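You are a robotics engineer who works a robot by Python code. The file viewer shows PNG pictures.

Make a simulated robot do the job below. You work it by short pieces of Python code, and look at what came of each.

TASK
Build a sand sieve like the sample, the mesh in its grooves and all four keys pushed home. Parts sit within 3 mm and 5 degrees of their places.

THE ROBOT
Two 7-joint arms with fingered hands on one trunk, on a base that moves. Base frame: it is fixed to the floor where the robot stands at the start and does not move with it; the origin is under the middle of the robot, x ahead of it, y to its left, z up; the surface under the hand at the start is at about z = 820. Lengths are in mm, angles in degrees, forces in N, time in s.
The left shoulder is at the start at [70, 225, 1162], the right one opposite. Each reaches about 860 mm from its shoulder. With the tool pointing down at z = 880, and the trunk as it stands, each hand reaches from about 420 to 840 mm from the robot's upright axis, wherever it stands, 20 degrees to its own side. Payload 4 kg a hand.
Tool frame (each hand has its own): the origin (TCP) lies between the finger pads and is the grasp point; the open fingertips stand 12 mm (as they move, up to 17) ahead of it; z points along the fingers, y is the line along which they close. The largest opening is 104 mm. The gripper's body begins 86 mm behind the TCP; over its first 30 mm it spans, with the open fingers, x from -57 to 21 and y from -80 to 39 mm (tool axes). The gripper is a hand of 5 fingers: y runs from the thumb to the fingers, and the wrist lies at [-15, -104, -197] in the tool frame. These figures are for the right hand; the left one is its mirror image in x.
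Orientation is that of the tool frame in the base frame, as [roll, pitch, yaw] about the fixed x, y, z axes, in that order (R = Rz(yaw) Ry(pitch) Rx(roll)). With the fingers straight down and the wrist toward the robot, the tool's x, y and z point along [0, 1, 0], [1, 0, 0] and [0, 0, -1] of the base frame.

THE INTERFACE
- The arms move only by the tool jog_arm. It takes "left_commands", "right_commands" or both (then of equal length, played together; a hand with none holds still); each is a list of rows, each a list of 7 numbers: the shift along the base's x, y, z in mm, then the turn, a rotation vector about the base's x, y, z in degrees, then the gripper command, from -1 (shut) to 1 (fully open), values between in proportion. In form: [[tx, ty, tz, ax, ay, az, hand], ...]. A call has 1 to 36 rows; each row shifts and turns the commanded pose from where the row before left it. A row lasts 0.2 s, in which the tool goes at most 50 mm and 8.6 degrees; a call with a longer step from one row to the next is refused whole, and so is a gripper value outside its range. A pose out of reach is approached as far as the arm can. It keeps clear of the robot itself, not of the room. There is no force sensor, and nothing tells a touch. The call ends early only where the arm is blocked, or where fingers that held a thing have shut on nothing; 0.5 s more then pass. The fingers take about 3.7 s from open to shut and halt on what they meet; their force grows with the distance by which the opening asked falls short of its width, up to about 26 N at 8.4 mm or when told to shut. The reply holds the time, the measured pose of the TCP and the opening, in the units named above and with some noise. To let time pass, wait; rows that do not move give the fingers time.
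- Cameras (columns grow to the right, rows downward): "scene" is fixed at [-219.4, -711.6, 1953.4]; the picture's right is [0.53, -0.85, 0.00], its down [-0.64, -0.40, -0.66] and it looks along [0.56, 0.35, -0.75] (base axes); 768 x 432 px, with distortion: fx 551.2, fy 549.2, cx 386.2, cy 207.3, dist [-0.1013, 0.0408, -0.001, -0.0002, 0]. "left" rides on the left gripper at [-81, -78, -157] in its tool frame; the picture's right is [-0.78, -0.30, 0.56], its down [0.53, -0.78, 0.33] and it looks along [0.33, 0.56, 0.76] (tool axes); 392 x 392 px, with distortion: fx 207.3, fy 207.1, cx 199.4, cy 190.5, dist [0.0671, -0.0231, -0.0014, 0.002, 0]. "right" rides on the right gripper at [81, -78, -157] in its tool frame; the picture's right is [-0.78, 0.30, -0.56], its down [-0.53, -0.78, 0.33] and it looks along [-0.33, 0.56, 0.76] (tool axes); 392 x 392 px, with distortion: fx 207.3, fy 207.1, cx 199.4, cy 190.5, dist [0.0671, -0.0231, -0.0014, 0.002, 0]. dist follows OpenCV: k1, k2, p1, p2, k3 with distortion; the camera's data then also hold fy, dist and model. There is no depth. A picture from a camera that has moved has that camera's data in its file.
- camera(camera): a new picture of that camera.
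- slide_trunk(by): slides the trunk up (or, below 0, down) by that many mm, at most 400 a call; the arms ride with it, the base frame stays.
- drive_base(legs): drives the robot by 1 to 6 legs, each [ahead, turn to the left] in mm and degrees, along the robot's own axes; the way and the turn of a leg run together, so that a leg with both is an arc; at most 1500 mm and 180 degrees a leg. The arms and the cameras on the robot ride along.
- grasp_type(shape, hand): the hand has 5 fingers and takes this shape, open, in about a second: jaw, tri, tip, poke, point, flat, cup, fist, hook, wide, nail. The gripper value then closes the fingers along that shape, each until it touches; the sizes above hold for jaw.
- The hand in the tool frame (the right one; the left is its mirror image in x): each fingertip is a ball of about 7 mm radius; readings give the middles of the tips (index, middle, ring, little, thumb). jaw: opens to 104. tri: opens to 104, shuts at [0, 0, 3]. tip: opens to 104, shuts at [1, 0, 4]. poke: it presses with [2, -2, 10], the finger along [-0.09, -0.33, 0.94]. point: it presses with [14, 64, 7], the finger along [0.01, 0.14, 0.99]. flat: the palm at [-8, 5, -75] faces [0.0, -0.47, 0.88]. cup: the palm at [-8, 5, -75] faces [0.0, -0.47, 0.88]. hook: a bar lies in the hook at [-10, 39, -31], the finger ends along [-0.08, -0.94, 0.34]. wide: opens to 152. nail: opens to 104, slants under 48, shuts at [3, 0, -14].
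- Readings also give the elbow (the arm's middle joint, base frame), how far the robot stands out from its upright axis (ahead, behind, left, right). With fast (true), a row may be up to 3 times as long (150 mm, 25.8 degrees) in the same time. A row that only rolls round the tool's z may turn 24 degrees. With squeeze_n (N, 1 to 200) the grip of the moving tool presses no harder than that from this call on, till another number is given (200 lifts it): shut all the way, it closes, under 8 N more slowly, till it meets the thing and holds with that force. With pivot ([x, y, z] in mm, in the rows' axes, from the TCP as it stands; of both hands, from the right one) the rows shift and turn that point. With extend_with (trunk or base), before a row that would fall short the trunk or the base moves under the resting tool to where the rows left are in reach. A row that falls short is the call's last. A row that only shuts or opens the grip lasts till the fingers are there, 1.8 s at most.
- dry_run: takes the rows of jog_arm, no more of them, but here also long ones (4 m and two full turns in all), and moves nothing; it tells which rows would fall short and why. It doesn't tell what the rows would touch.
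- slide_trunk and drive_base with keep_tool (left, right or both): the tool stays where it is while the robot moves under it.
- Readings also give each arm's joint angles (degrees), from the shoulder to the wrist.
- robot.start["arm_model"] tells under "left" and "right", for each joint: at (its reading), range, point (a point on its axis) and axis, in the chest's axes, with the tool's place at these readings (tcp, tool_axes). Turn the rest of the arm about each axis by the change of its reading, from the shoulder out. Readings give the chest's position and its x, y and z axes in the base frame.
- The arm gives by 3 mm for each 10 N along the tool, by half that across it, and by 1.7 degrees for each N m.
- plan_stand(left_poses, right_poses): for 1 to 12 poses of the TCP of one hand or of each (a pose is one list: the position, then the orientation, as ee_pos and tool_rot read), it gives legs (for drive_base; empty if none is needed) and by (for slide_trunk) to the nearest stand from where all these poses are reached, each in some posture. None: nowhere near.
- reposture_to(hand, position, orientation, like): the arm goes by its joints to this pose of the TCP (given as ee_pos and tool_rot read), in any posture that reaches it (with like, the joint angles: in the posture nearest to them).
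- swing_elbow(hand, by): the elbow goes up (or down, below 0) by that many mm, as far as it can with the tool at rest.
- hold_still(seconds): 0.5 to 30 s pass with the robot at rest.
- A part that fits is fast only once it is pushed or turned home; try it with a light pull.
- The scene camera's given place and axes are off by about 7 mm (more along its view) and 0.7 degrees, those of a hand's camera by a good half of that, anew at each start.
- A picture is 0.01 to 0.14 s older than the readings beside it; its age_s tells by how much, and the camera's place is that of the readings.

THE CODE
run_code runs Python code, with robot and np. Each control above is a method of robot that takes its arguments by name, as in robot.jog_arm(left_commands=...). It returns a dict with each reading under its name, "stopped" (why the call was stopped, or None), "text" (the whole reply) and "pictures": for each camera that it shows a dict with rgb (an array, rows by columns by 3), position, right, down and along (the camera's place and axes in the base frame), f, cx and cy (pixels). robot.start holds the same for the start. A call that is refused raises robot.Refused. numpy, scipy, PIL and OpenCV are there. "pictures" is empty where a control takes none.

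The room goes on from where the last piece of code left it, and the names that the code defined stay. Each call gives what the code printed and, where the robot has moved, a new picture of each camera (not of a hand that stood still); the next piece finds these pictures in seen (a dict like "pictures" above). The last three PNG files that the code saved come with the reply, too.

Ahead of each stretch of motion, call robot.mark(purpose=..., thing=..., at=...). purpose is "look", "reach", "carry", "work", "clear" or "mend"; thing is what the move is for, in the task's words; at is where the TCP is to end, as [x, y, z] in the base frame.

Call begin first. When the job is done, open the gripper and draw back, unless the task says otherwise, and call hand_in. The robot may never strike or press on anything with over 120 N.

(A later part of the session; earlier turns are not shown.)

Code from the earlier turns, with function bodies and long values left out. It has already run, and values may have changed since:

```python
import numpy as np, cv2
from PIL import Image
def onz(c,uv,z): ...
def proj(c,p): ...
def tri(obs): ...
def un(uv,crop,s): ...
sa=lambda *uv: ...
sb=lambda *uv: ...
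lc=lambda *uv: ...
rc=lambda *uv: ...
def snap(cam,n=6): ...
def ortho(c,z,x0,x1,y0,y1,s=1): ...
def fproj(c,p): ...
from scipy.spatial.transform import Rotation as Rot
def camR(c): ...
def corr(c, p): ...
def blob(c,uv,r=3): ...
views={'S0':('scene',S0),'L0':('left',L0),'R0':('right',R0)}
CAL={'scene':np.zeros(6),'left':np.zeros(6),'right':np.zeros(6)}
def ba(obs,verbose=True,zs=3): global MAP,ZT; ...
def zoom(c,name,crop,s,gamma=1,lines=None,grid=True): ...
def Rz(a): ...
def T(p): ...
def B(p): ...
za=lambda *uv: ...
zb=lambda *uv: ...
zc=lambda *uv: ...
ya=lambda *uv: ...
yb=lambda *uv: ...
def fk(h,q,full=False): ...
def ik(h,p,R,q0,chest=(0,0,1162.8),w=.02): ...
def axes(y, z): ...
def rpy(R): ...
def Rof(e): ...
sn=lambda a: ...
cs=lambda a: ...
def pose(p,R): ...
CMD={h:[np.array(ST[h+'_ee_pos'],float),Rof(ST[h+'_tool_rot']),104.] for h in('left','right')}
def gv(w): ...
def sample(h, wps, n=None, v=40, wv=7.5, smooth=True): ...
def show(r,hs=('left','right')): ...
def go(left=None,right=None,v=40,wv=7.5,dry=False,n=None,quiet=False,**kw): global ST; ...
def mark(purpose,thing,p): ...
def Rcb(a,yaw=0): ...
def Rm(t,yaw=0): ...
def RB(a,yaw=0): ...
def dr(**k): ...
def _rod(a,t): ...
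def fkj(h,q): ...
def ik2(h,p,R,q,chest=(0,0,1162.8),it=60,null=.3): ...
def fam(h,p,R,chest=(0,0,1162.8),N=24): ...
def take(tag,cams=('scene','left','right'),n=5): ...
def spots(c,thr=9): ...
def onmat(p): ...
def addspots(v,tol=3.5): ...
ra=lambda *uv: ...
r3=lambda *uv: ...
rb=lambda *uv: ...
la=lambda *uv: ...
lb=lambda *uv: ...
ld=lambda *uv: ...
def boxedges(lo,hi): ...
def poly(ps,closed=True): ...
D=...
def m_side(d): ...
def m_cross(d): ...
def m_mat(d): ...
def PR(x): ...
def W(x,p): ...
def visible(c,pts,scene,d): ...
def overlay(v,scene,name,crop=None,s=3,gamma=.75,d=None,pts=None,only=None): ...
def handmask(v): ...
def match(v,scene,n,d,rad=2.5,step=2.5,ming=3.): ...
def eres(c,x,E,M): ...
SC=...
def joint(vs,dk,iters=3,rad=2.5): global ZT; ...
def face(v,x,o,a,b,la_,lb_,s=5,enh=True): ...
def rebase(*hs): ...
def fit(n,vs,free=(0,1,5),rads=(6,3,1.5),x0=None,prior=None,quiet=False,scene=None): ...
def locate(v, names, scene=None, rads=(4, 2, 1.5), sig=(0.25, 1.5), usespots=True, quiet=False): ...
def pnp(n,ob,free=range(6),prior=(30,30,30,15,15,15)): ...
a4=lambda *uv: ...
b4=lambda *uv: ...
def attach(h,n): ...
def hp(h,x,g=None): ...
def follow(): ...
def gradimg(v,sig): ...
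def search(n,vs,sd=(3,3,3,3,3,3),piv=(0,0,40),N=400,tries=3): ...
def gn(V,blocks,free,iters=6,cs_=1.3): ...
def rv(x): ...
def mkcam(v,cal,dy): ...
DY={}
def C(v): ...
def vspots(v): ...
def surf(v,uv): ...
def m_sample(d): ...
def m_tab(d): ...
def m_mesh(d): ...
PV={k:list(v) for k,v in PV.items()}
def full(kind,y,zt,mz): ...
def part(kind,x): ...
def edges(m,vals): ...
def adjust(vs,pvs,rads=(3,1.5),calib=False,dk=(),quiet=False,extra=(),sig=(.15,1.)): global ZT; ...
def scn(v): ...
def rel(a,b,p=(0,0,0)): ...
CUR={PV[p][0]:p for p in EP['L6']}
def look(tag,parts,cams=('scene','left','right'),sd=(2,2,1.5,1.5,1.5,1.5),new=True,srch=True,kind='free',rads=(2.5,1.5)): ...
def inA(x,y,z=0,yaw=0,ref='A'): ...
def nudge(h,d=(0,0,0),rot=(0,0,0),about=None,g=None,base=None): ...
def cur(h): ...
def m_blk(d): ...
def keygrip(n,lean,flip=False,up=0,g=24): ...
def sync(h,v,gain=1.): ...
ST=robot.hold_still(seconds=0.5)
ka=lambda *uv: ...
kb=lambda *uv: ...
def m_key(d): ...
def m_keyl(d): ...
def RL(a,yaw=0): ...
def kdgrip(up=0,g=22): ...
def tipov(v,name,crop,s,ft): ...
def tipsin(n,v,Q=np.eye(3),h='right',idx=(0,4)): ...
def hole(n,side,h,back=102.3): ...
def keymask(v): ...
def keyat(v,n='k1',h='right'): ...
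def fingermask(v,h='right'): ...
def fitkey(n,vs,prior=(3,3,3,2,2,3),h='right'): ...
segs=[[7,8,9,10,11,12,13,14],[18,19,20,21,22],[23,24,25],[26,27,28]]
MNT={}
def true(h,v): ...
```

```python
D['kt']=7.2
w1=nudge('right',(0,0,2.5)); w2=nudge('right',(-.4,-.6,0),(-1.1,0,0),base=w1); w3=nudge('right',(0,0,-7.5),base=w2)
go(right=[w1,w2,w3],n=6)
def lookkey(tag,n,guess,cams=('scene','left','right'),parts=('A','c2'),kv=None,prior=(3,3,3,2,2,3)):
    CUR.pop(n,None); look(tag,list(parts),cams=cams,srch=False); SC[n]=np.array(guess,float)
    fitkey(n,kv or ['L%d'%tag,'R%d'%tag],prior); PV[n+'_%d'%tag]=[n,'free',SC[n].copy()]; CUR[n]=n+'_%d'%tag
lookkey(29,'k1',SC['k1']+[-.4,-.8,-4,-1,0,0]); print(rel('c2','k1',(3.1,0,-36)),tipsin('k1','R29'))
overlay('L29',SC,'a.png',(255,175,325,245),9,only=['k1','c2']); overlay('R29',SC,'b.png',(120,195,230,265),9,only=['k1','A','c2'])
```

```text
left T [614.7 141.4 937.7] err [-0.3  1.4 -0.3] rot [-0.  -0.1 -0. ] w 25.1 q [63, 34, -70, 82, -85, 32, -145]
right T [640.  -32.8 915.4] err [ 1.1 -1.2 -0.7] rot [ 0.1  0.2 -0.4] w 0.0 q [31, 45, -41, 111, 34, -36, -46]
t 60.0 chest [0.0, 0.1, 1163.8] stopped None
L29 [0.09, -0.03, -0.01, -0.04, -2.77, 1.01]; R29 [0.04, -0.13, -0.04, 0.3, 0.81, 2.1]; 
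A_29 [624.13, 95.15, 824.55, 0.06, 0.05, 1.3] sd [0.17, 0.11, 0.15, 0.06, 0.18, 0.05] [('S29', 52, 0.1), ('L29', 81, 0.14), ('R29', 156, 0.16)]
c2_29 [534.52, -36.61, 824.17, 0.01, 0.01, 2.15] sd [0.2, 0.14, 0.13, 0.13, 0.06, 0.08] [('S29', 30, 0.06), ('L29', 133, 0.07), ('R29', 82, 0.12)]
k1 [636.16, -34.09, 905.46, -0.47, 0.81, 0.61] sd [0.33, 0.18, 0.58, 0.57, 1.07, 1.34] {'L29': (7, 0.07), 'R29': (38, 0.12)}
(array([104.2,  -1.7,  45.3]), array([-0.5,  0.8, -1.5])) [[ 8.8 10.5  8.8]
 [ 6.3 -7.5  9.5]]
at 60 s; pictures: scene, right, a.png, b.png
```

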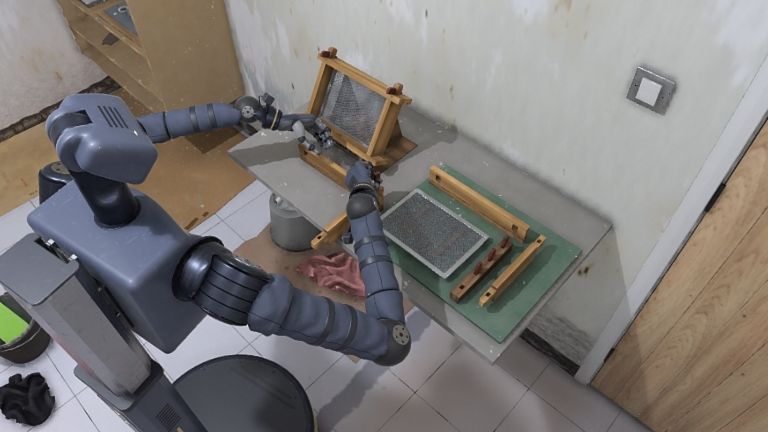

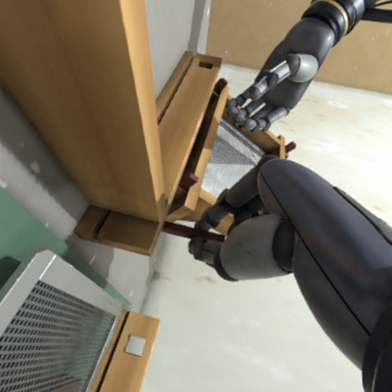

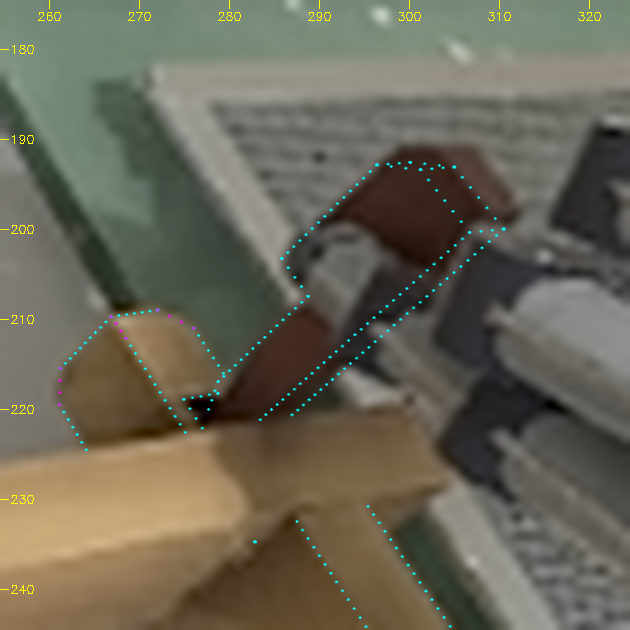

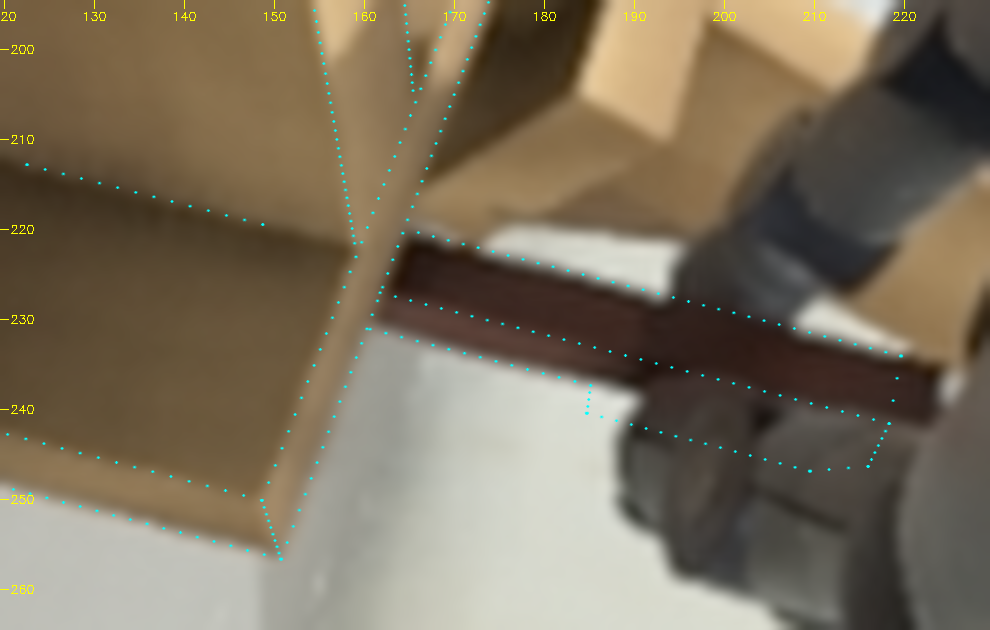

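```python
SC['k1'][2]=910; fitkey('k1',['L29','R29']); print(rel('c2','k1',(3.1,0,-36)))
w1=nudge('right',(0,0,3)); w2=nudge('right',(0,1.2,0),base=w1)
go(right=[w1,w2],n=3)
lookkey(30,'k1',SC['k1']+[0,1.2,2,0,0,0]); print(rel('c2','k1',(3.1,0,-36)),rel('c2','k1',(0,0,-24)),tipsin('k1','R30'))
overlay('R30',SC,'b.png',(120,195,230,265),9,only=['k1','A','c2'])
ims=[]
for v in('L26','L27','L28','L29','L30'):
    zoom(C(v),'t.png',(268,200,294,228),10,.55,grid=False); ims.append(np.array(Image.open('t.png')))
import os; os.remove('t.png'); Image.fromarray(np.hstack(ims)).save('a.png')
```

```text
k1 [636.27, -33.98, 909.84, -0.65, 0.77, 0.33] sd [0.29, 0.17, 0.32, 0.42, 0.78, 1.3] {'L29': (11, 0.06), 'R29': (43, 0.13)}
(array([104.4,  -1.7,  49.7]), array([-0.7,  0.8, -1.8]))
left T [614.7 141.4 937.8] err [-0.3  1.4 -0.2] rot [-0.  -0.1 -0. ] w 25.1 q [63, 34, -70, 82, -85, 32, -145]
right T [638.5 -33.4 919.7] err [-0.4 -3.1  0.6] rot [ 0.1  0.3 -0.3] w 0.0 q [32, 45, -41, 112, 34, -37, -45]
t 60.8 chest [0.1, 0.2, 1163.8] stopped None
L30 [0.12, -0.02, -0.01, -0.06, -3.08, 1.04]; R30 [-0.02, -0.12, -0.09, 0.06, 1.87, 0.18]; 
A_30 [624.17, 95.12, 824.52, 0.05, 0.02, 1.3] sd [0.16, 0.11, 0.14, 0.06, 0.17, 0.05] [('S30', 49, 0.09), ('L30', 82, 0.12), ('R30', 174, 0.17)]
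c2_30 [534.59, -36.53, 824.25, -0.02, 0.05, 2.11] sd [0.2, 0.14, 0.13, 0.13, 0.06, 0.08] [('S30', 31, 0.11), ('L30', 134, 0.06), ('R30', 83, 0.16)]
k1 [636.01, -33.56, 911.23, 0.34, 0.05, -0.52] sd [0.27, 0.16, 0.28, 0.42, 0.74, 1.34] {'L30': (11, 0.05), 'R30': (39, 0.08)}
(array([104.5,  -0.7,  51.1]), array([ 0.4, -0. , -2.6])) (array([101.4,  -0.6,  63.1]), array([ 0.4, -0. , -2.6])) [[ 8.5 10.4  4.8]
 [ 6.5 -7.4  4.6]]
at 61 s; pictures: scene, b.png, a.png
```

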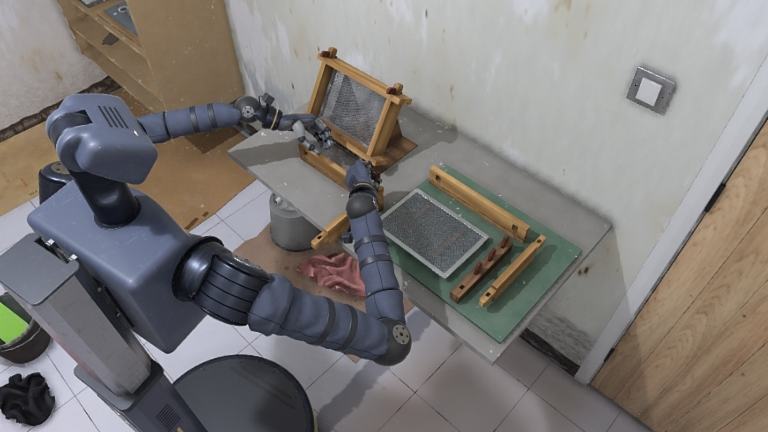

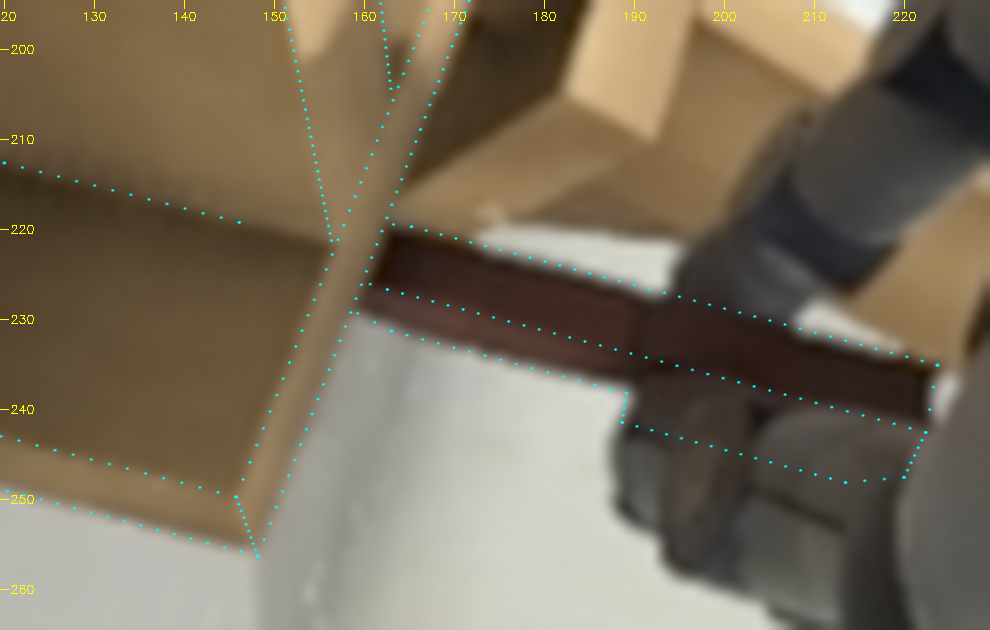

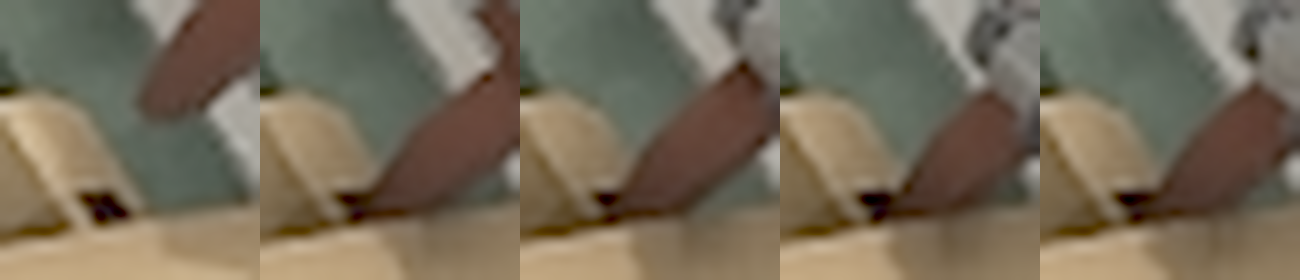

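```python
w1=nudge('right',(0,.5,-.5),(0,0,1.5)); w2=nudge('right',(0,0,-4.2),base=w1)
go(right=[w1,w2],n=4)
lookkey(31,'k1',SC['k1']+[0,.5,-3,0,0,1.5]); print(rel('c2','k1',(3.1,0,-36)),rel('c2','k1',(0,0,-24)),tipsin('k1','R31'))
overlay('R31',SC,'b.png',(120,195,230,265),9,only=['k1','A','c2']); overlay('L31',SC,'a.png',(255,175,325,245),9,only=['k1','c2'])
```

```text
left T [614.4 141.4 938.1] err [-0.6  1.4  0.1] rot [ 0.1 -0.1 -0.1] w 25.1 q [63, 34, -70, 82, -85, 32, -145]
right T [640.1 -31.5 915.1] err [ 1.2 -1.7  0.7] rot [ 0.1  0.2 -0.2] w 0.0 q [32, 46, -42, 111, 36, -35, -47]
t 62.0 chest [-0.4, 0.2, 1163.9] stopped None
L31 [0.09, -0.02, -0.02, -0.01, -2.92, 1.05]; R31 [0.05, -0.14, -0.13, 0.5, 1.43, 0.78]; 
A_31 [624.06, 95.11, 824.61, 0.1, 0.11, 1.31] sd [0.17, 0.11, 0.15, 0.06, 0.18, 0.05] [('S31', 51, 0.14), ('L31', 81, 0.13), ('R31', 158, 0.19)]
c2_31 [534.58, -36.63, 824.2, -0.15, 0.02, 2.14] sd [0.21, 0.14, 0.12, 0.13, 0.06, 0.08] [('S31', 35, 0.08), ('L31', 134, 0.08), ('R31', 82, 0.16)]
k1 [636.76, -32.55, 909.97, 1.43, 0.13, 0.99] sd [0.29, 0.17, 0.32, 0.43, 0.77, 1.27] {'L31': (11, 0.07), 'R31': (46, 0.11)}
(array([105.3,   1. ,  49.8]), array([ 1.6,  0.1, -1.2])) (array([102.2,   0.7,  61.8]), array([ 1.6,  0.1, -1.2])) [[ 8.6 10.3  4. ]
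 [ 7.2 -8.7  5.4]]
at 62 s; pictures: scene, b.png, a.png
```

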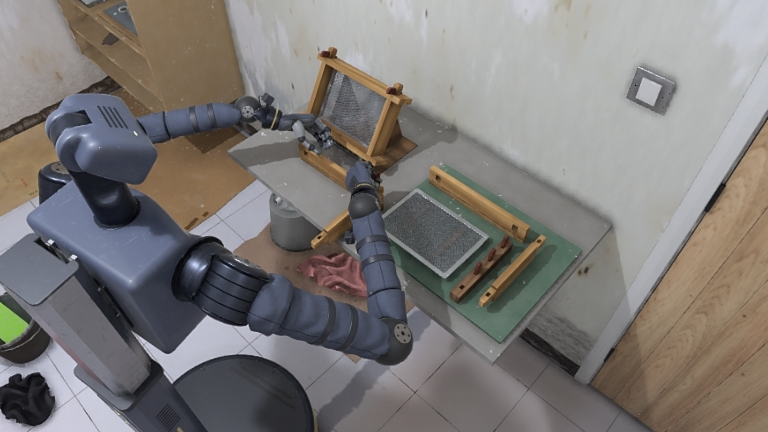

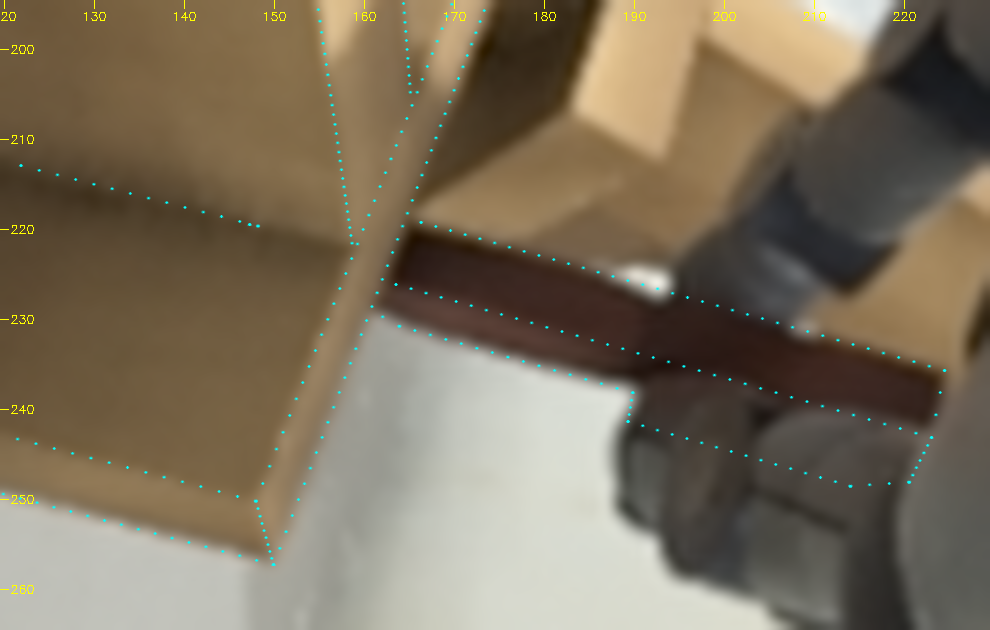

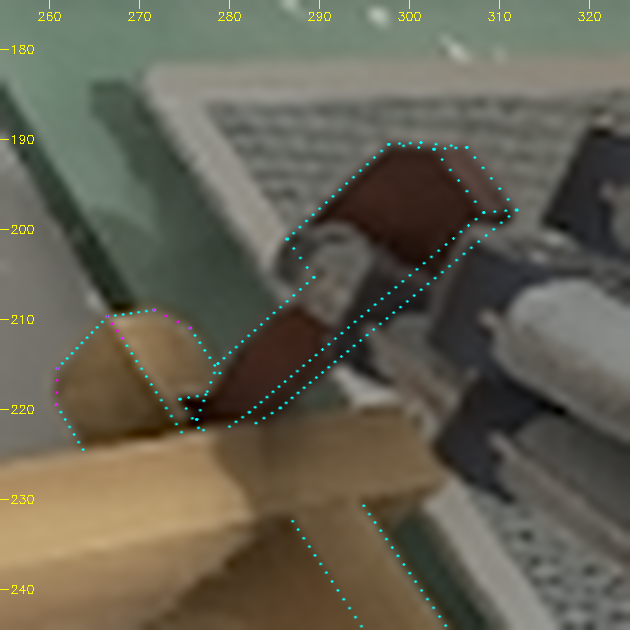

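```python
go(right=[nudge('right',(0,-1.0,.3),(-.4,0,0))],n=4)
lookkey(32,'k1',SC['k1']+[0,-.8,-.7,-.4,0,0]); print(rel('c2','k1',(3.1,0,-36)),rel('c2','k1',(0,0,-24)),tipsin('k1','R32'))
for i in range(26,33): v='R%d'%i; print(v,true('right',v)[0].round(2).tolist(),T(views[v][1]['cmd']['right'][0]).round(2).tolist())
overlay('R32',SC,'b.png',(120,195,230,265),9,only=['k1','A','c2']); overlay('L32',SC,'a.png',(255,175,325,245),9,only=['k1','c2'])
```

```text
left T [614.5 141.4 937.9] err [-0.5  1.4 -0.1] rot [-0.  -0.2 -0.1] w 25.1 q [63, 34, -70, 82, -85, 32, -145]
right T [638.5 -33.5 915.6] err [-0.4 -2.6  0.9] rot [-0.1 -0.  -0.4] w 0.0 q [33, 46, -42, 111, 36, -35, -47]
t 63.0 chest [-0.2, 0.2, 1163.8] stopped None
L32 [0.1, -0.02, -0.01, -0.06, -2.98, 1.07]; R32 [0.48, -0.06, 0.05, 0.27, 1.05, 1.23]; 
A_32 [624.12, 95.07, 824.56, 0.05, 0.12, 1.3] sd [0.17, 0.11, 0.15, 0.06, 0.18, 0.05] [('S32', 51, 0.14), ('L32', 82, 0.14), ('R32', 156, 0.18)]
c2_32 [534.54, -36.65, 824.19, -0.12, 0.03, 2.15] sd [0.21, 0.14, 0.13, 0.13, 0.06, 0.08] [('S32', 33, 0.07), ('L32', 134, 0.07), ('R32', 81, 0.14)]
k1 [636.22, -32.9, 909.98, 1.58, -0.09, 1.47] sd [0.31, 0.18, 0.33, 0.49, 0.96, 1.27] {'L32': (10, 0.09), 'R32': (47, 0.08)}
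(array([104.9,   0.8,  49.9]), array([ 1.7, -0.1, -0.7])) (array([101.8,   0.5,  61.9]), array([ 1.7, -0.1, -0.7])) [[ 8.7 10.3  3.8]
 [ 7.2 -8.6  5.3]]
R26 [650.59, -30.7, 947.61] [647.66, -31.2, 946.95]
R27 [640.29, -30.06, 931.64] [638.74, -30.65, 931.08]
R28 [642.2, -29.64, 922.9] [639.34, -30.95, 921.08]
R29 [640.4, -31.5, 916.95] [638.94, -31.55, 916.08]
R30 [640.02, -31.39, 919.1] [638.94, -30.35, 919.08]
R31 [640.73, -30.48, 917.13] [638.94, -29.85, 914.38]
R32 [640.2, -30.76, 917.06] [638.94, -30.85, 914.68]
at 63 s; pictures: scene, b.png, a.png
```

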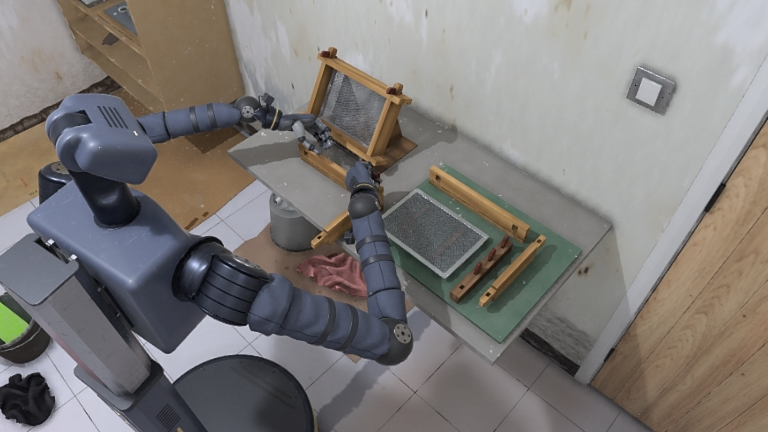

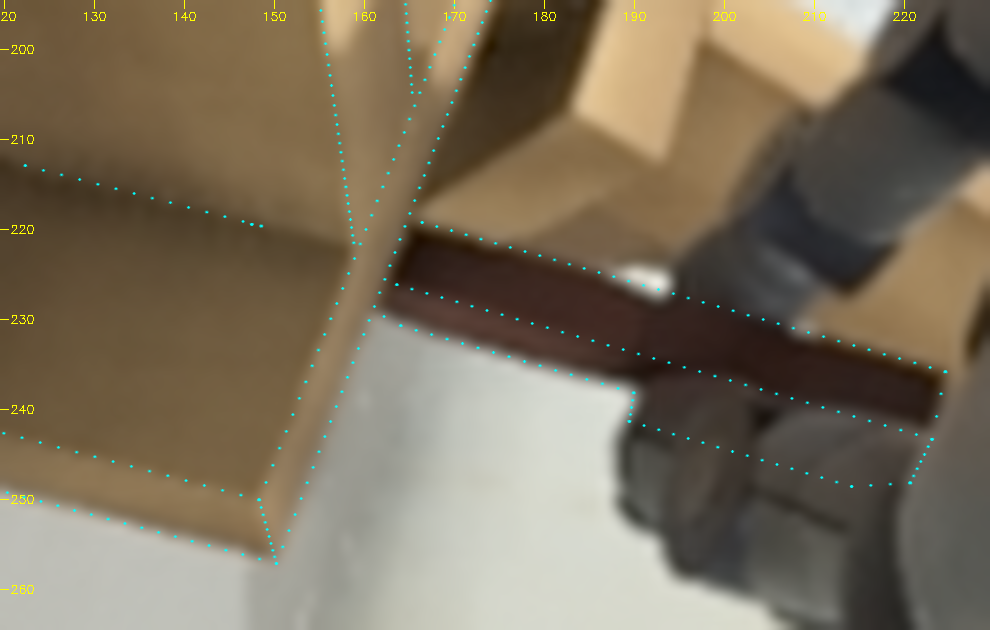

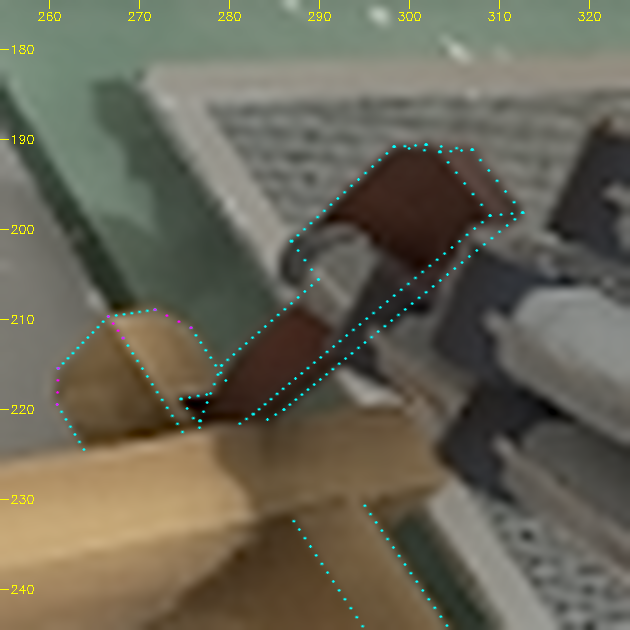

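```python
w1=nudge('right',(0,0,1.8)); w2=nudge('right',(0,-.8,0),base=w1)
go(right=[w1,w2],n=4)
lookkey(33,'k1',SC['k1']+[0,-.8,0,-.4,0,0]); print(rel('c2','k1',(3.1,0,-36)),rel('c2','k1',(0,0,-24)),tipsin('k1','R33'))
for i in range(32,34): v='R%d'%i; print(v,true('right',v)[0].round(2).tolist(),T(views[v][1]['cmd']['right'][0]).round(2).tolist())
overlay('R33',SC,'b.png',(120,195,230,265),9,only=['k1','A','c2']); overlay('L33',SC,'a.png',(255,175,325,245),9,only=['k1','c2'])
```

```text
left T [614.8 141.4 937.8] err [-0.2  1.4 -0.2] rot [ 0.1 -0.1 -0.1] w 25.1 q [63, 34, -70, 82, -85, 32, -145]
right T [639.8 -32.2 917. ] err [ 0.8 -0.6  0.5] rot [-0.1  0.1 -0.4] w 0.0 q [33, 46, -42, 111, 36, -36, -47]
t 63.8 chest [0.1, 0.1, 1163.8] stopped None
L33 [0.1, -0.03, -0.02, -0.15, -2.95, 1.12]; R33 [-0.01, -0.16, -0.08, 0.54, 1.48, 1.63]; 
A_33 [624.07, 95.14, 824.59, 0.09, 0.1, 1.32] sd [0.17, 0.11, 0.15, 0.06, 0.18, 0.05] [('S33', 51, 0.14), ('L33', 83, 0.15), ('R33', 166, 0.23)]
c2_33 [534.49, -36.64, 824.23, -0.07, 0.03, 2.17] sd [0.21, 0.14, 0.13, 0.13, 0.06, 0.08] [('S33', 33, 0.07), ('L33', 134, 0.07), ('R33', 82, 0.14)]
k1 [636.33, -32.24, 909.96, 0.94, -0.1, 0.65] sd [0.33, 0.19, 0.3, 0.51, 1.0, 1.28] {'L33': (11, 0.08), 'R33': (42, 0.07)}
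(array([105.1,   1. ,  49.8]), array([ 1. , -0.1, -1.5])) (array([102. ,   0.9,  61.8]), array([ 1. , -0.1, -1.5])) [[ 8.7 10.3  4.5]
 [ 6.6 -7.8  5.5]]
R32 [640.2, -30.76, 917.06] [638.94, -30.85, 914.68]
R33 [640.51, -30.11, 917.7] [638.94, -31.65, 916.48]
at 64 s; pictures: scene, b.png, a.png
```

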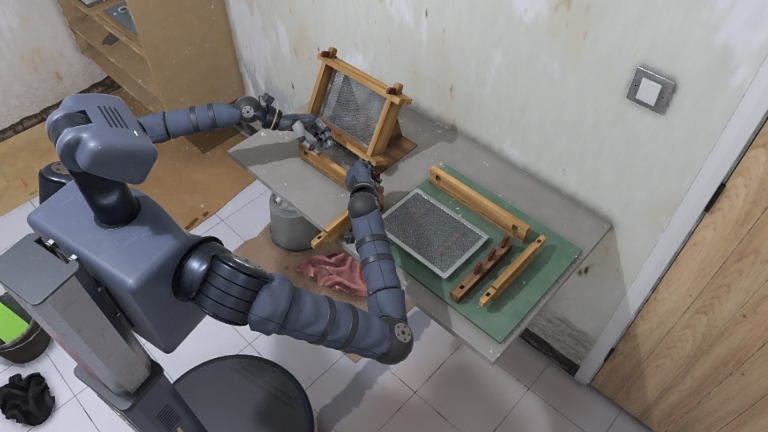

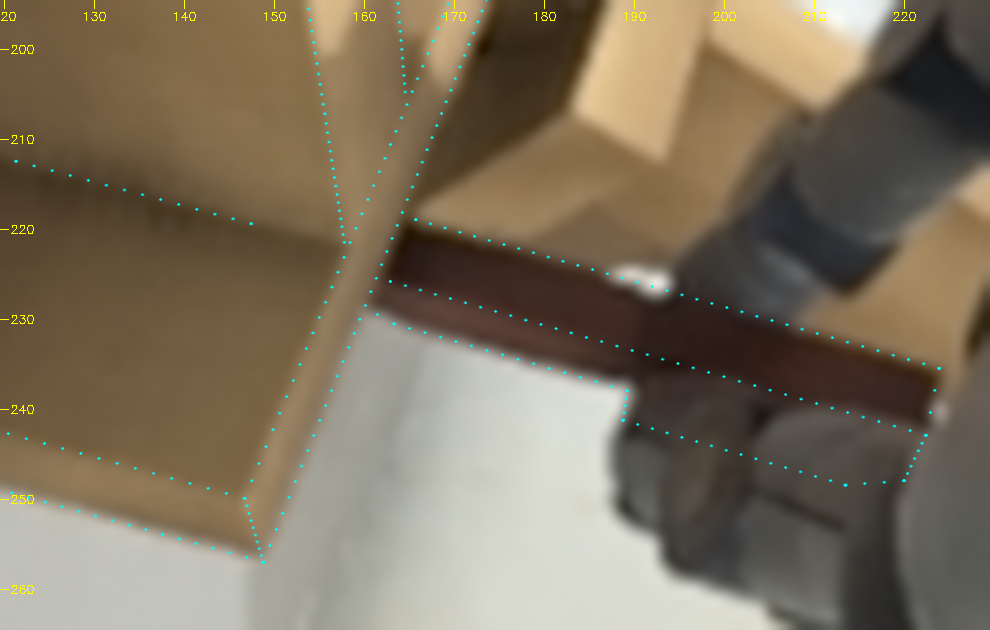

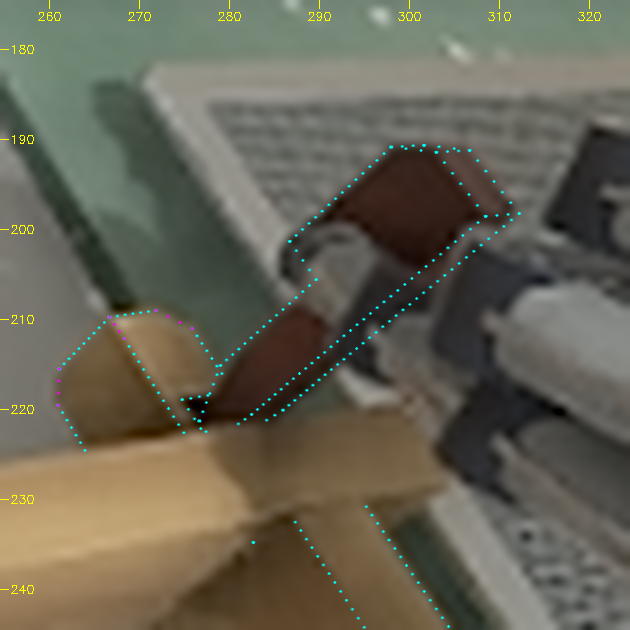

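```python
go(right=[nudge('right',(0,-1.3,0))],n=4)
lookkey(34,'k1',SC['k1']+[0,-.8,0,0,0,0]); print(rel('c2','k1',(3.1,0,-36)),rel('c2','k1',(0,0,-24)),tipsin('k1','R34'))
for i in range(33,35): v='R%d'%i; print(v,true('right',v)[0].round(2).tolist(),T(views[v][1]['cmd']['right'][0]).round(2).tolist())
overlay('R34',SC,'b.png',(120,195,230,265),9,only=['k1','A','c2']); overlay('L34',SC,'a.png',(255,175,325,245),9,only=['k1','c2'])
```

```text
left T [614.7 141.4 937.8] err [-0.3  1.4 -0.2] rot [ 0.1 -0.1 -0.1] w 25.1 q [63, 34, -70, 82, -85, 32, -145]
right T [640.4 -32.6 917.2] err [1.4 0.4 0.7] rot [-0.1  0.1 -0.4] w 0.0 q [33, 46, -42, 111, 36, -35, -48]
t 64.7 chest [0.1, 0.1, 1163.9] stopped None
L34 [0.11, -0.03, -0.01, -0.14, -3.0, 1.17]; R34 [-0.08, -0.02, -0.08, 0.95, 0.36, 0.31]; 
A_34 [624.08, 95.06, 824.6, 0.06, 0.08, 1.29] sd [0.17, 0.11, 0.15, 0.06, 0.17, 0.05] [('S34', 52, 0.14), ('L34', 83, 0.14), ('R34', 169, 0.19)]
c2_34 [534.54, -36.64, 824.19, -0.07, 0.01, 2.16] sd [0.2, 0.14, 0.12, 0.13, 0.06, 0.08] [('S34', 32, 0.09), ('L34', 134, 0.07), ('R34', 80, 0.16)]
k1 [636.85, -33.99, 910.12, 0.82, 0.17, 0.42] sd [0.26, 0.17, 0.28, 0.4, 0.68, 1.27] {'L34': (11, 0.06), 'R34': (43, 0.1)}
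(array([105.3,  -0.8,  49.9]), array([ 0.9,  0.2, -1.7])) (array([102.3,  -0.9,  61.9]), array([ 0.9,  0.2, -1.7])) [[ 8.7 10.4  4.7]
 [ 6.7 -7.7  5.6]]
R33 [640.51, -30.11, 917.7] [638.94, -31.65, 916.48]
R34 [641.05, -31.78, 918.0] [638.94, -32.95, 916.48]
at 65 s; pictures: scene, b.png, a.png
```

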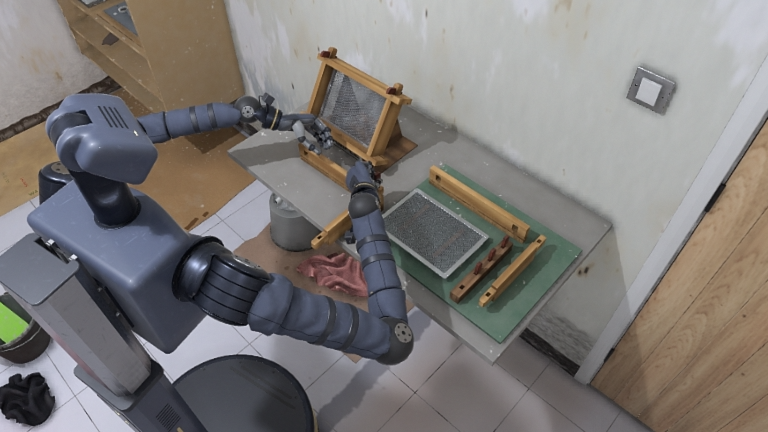

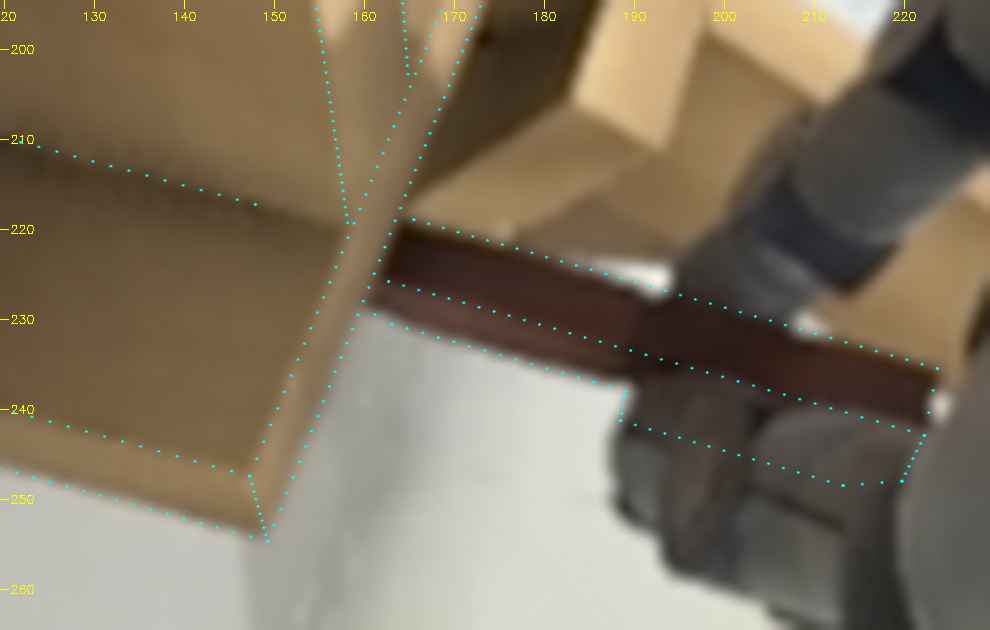

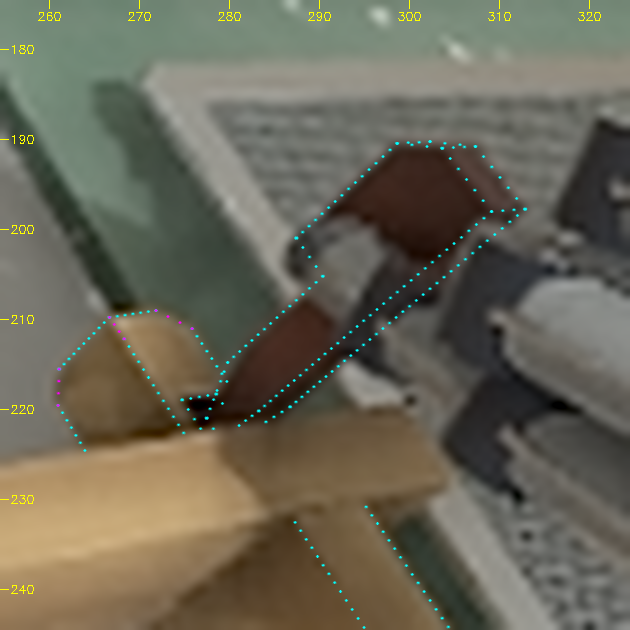

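```python
go(right=[nudge('right',(0,.3,-3))],n=4)
lookkey(35,'k1',SC['k1']+[0,.4,-1.2,0,0,0]); print(rel('c2','k1',(3.1,0,-36)),rel('c2','k1',(0,0,-24)),tipsin('k1','R35'))
for i in range(34,36): v='R%d'%i; print(v,true('right',v)[0].round(2).tolist(),T(views[v][1]['cmd']['right'][0]).round(2).tolist())
overlay('R35',SC,'b.png',(120,195,230,265),9,only=['k1','A','c2']); overlay('L35',SC,'a.png',(255,175,325,245),9,only=['k1','c2'])
```

```text
left T [614.3 141.5 938.1] err [-0.7  1.5  0.1] rot [-0.  -0.1 -0.1] w 25.1 q [63, 34, -70, 82, -85, 32, -145]
right T [640.4 -30.8 915.4] err [1.5 1.8 1.9] rot [-0.1 -0.2 -0.3] w 0.0 q [32, 46, -42, 111, 36, -35, -48]
t 65.8 chest [-0.5, 0.4, 1163.9] stopped None
L35 [0.11, 0.0, -0.02, 0.19, -3.04, 1.1]; R35 [0.01, -0.11, -0.03, 0.32, 2.12, -0.23]; 
A_35 [624.21, 95.11, 824.62, 0.09, 0.01, 1.3] sd [0.17, 0.11, 0.15, 0.06, 0.18, 0.05] [('S35', 52, 0.12), ('L35', 81, 0.16), ('R35', 165, 0.17)]
c2_35 [534.59, -36.61, 824.29, 0.02, 0.04, 2.12] sd [0.21, 0.14, 0.13, 0.13, 0.06, 0.08] [('S35', 32, 0.1), ('L35', 133, 0.08), ('R35', 83, 0.14)]
k1 [636.8, -32.88, 909.94, -1.11, -0.23, 1.28] sd [0.26, 0.16, 0.32, 0.41, 0.75, 1.28] {'L35': (12, 0.07), 'R35': (46, 0.12)}
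(array([105.5,  -0.8,  49.7]), array([-1.1, -0.3, -0.8])) (array([102.3,  -0.5,  61.7]), array([-1.1, -0.3, -0.8])) [[ 8.5 10.3  3.8]
 [ 6.7 -8.1  4.5]]
R34 [641.05, -31.78, 918.0] [638.94, -32.95, 916.48]
R35 [640.67, -30.53, 916.61] [638.94, -32.65, 913.48]
at 66 s; pictures: scene, b.png, a.png
```

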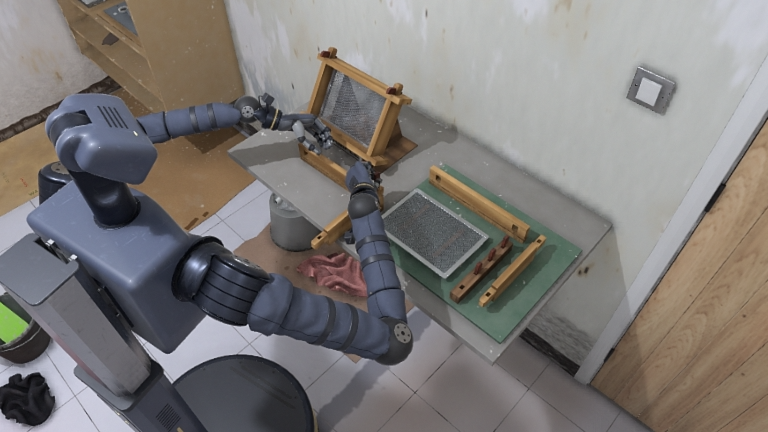

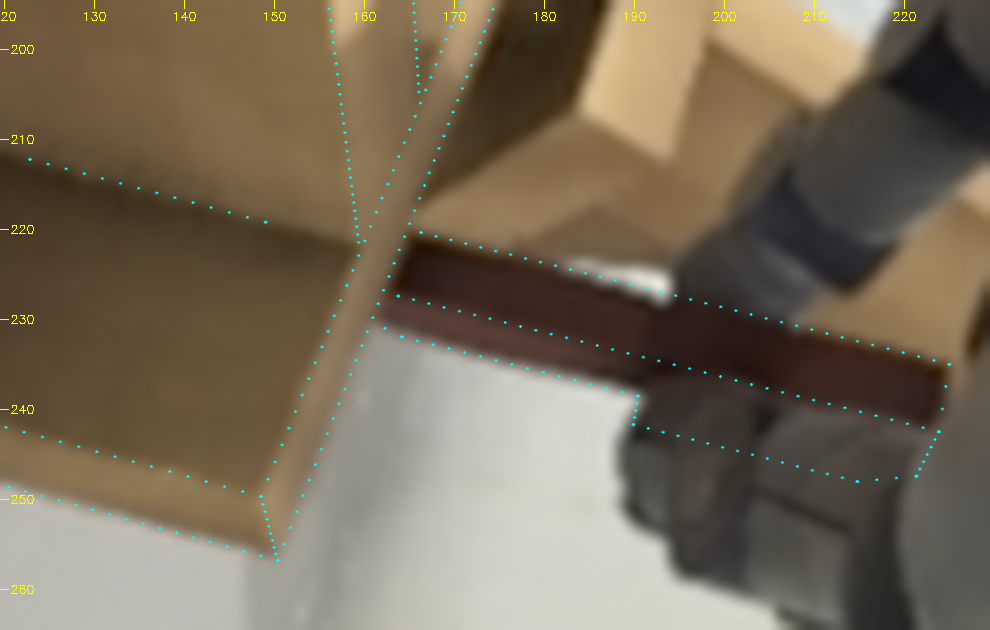

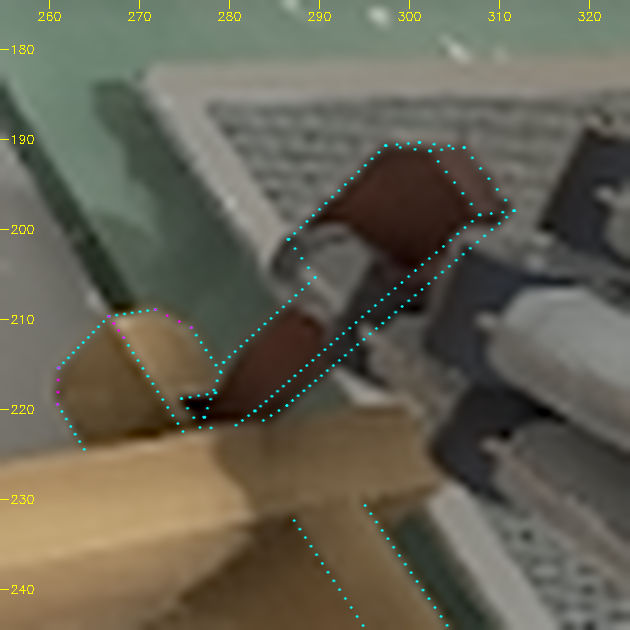

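```python
go(right=[nudge('right',(-.9,.9,2.6))],n=4)
lookkey(36,'k1',SC['k1']+[-.6,0,0,1,0,0]); print(rel('c2','k1',(3.1,0,-36)),rel('c2','k1',(0,0,-24)),tipsin('k1','R36'))
for i in range(35,37): v='R%d'%i; print(v,true('right',v)[0].round(2).tolist(),T(views[v][1]['cmd']['right'][0]).round(2).tolist())
```

```text
left T [614.5 141.5 938. ] err [-0.5  1.5  0. ] rot [-0.  -0.1 -0.1] w 25.1 q [63, 34, -70, 82, -85, 32, -145]
right T [637.  -31.3 915.8] err [-1.   0.5 -0.3] rot [-0.1 -0.1 -0.4] w 0.0 q [32, 46, -42, 111, 36, -35, -47]
t 67.0 chest [-0.2, 0.3, 1163.9] stopped None
L36 [0.1, -0.02, -0.01, -0.06, -3.05, 1.1]; R36 [0.03, -0.23, -0.08, -0.37, 1.54, 0.67]; 
A_36 [624.2, 95.12, 824.57, 0.06, 0.04, 1.31] sd [0.17, 0.11, 0.15, 0.06, 0.17, 0.05] [('S36', 50, 0.11), ('L36', 83, 0.14), ('R36', 161, 0.17)]
c2_36 [534.52, -36.45, 824.24, 0.02, 0.02, 2.01] sd [0.21, 0.14, 0.13, 0.13, 0.06, 0.08] [('S36', 34, 0.08), ('L36', 132, 0.06), ('R36', 84, 0.12)]
k1 [635.62, -32.9, 909.9, -1.33, -1.69, 1.64] sd [0.3, 0.17, 0.35, 0.5, 1.02, 1.25] {'L36': (11, 0.12), 'R36': (47, 0.12)}
(array([105.3,  -0.8,  49.8]), array([-1.4, -1.7, -0.4])) (array([101.8,  -0.5,  61.7]), array([-1.4, -1.7, -0.4])) [[ 8.5 10.3  3.9]
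 [ 6.6 -8.   4.5]]
R35 [640.67, -30.53, 916.61] [638.94, -32.65, 913.48]
R36 [639.27, -30.46, 916.82] [638.04, -31.75, 916.08]
at 67 s; pictures: scene
```

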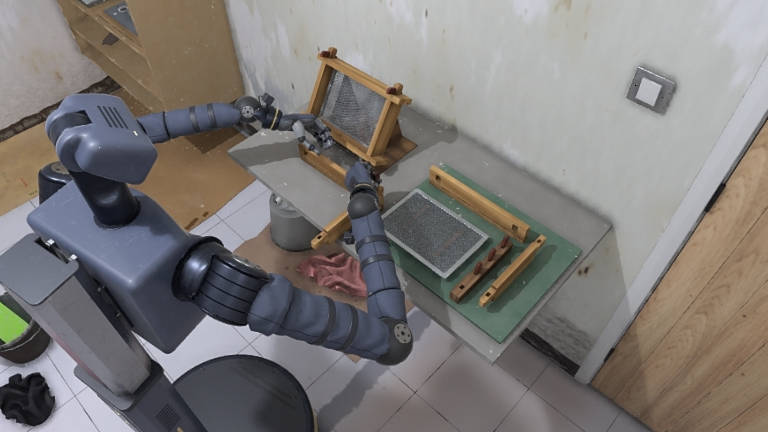

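```python
def kstep(tag,d,rot=(0,0,0),gs=(0,0,0,0,0,0),n='k1',c='c2',rows=3):
    go(right=[nudge('right',d,rot)],n=rows,quiet=True)
    import io,contextlib
    with contextlib.redirect_stdout(io.StringIO()): lookkey(tag,n,SC[n]+gs)
    print(rel(c,n,(3.1,0,-36)),rel(c,n,(0,0,-24))[0],tipsin(n,'R%d'%tag).tolist(),'true',true('right','R%d'%tag)[0].round(2).tolist(),'cmd',T(CMD['right'][0]).round(2).tolist())
kstep(37,(0,.3,.8))
```

```text
(array([105. ,  -0.9,  49.9]), array([-2.3, -2.1, -0.3])) [101.4  -0.4  61.7] [[8.513009671564003, 10.45186996189145, 4.3254946359625235], [6.623895034518922, -7.903017011097469, 4.6851751843714515]] true [638.72, -29.62, 917.08] cmd [638.04, -31.45, 916.88]
at 68 s; pictures: scene
```

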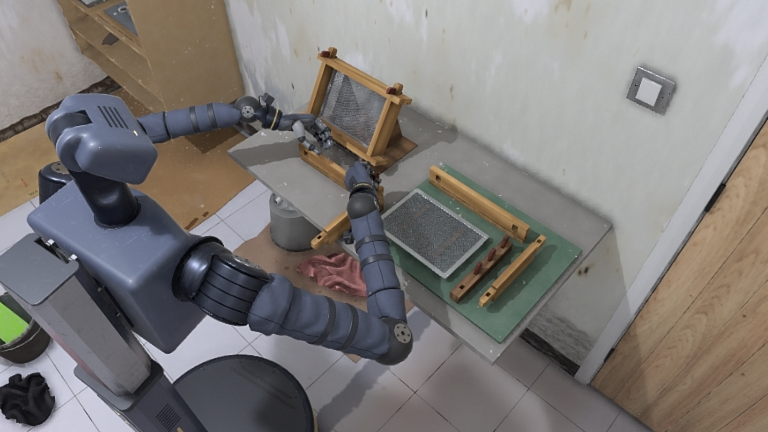

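```python
kstep(38,(.3,-.3,.7))
overlay('R38',SC,'b.png',(120,195,230,265),9,only=['k1','A','c2']); overlay('L38',SC,'a.png',(255,175,325,245),9,only=['k1','c2'])
```

```text
(array([104.9,  -0. ,  49.7]), array([ 0.3, -0.8, -1.1])) [101.6  -0.   61.7] [[8.693054017199795, 10.3846363869097, 4.408821670906709], [7.01865512319473, -7.958519759273414, 5.55991286646816]] true [639.85, -30.57, 917.51] cmd [638.34, -31.75, 917.58]
at 69 s; pictures: scene, b.png, a.png
```

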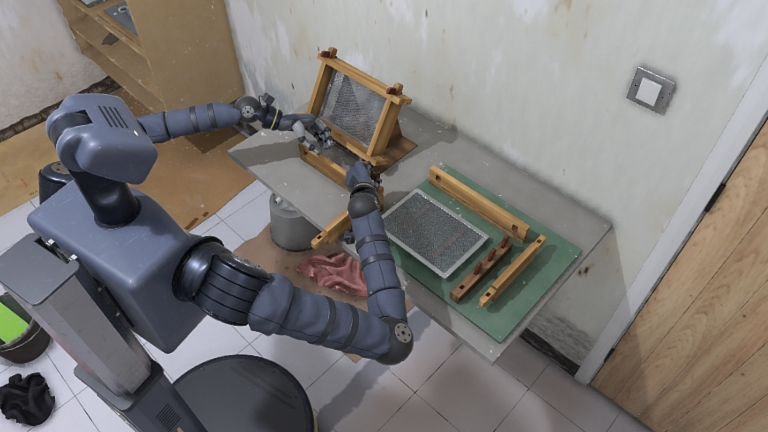

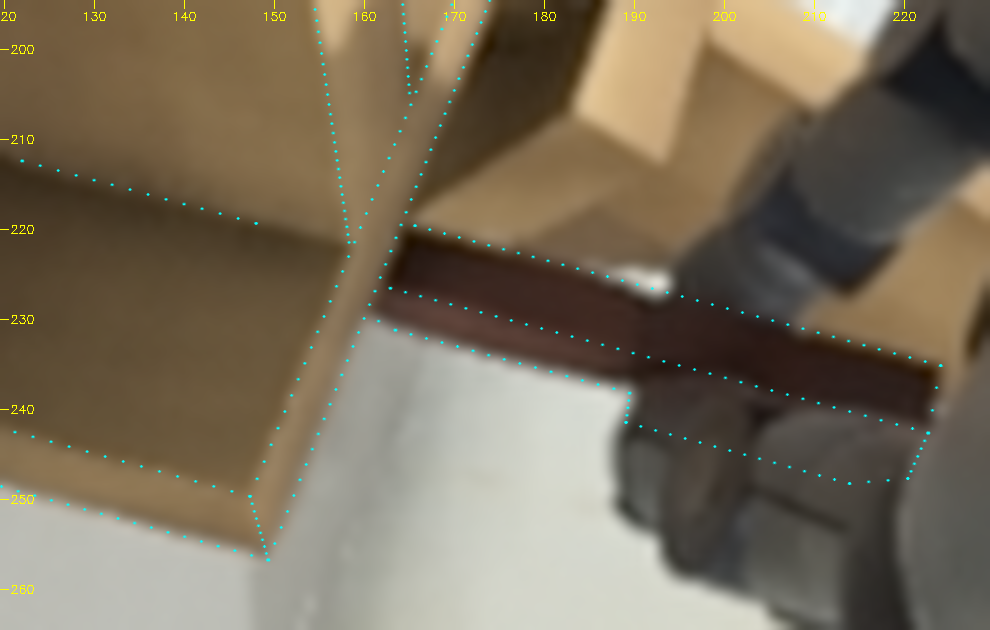

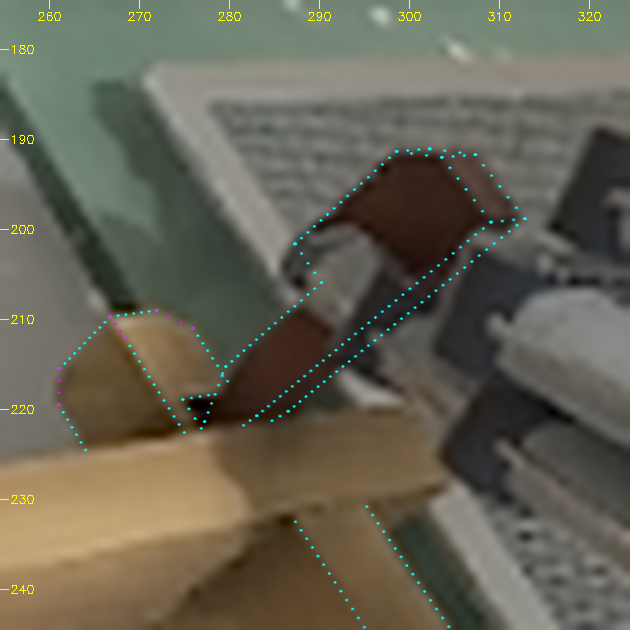

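```python
kstep(39,(0,-.3,-4),gs=(0,0,-1.6,0,0,0),rows=4)
overlay('R39',SC,'b.png',(120,195,230,265),9,only=['k1','A','c2']); overlay('L39',SC,'a.png',(255,175,325,245),9,only=['k1','c2'])
```

```text
(array([104.4,  -0.2,  45.6]), array([ 2.3,  0.8, -1.9])) [101.5  -0.6  57.6] [[8.547940913596506, 10.316438731495507, 4.335036303307235], [6.789087107627574, -7.298491990015259, 5.229826203565699]] true [640.55, -32.38, 913.51] cmd [638.34, -32.05, 913.58]
at 70 s; pictures: scene, right, b.png, a.png
```

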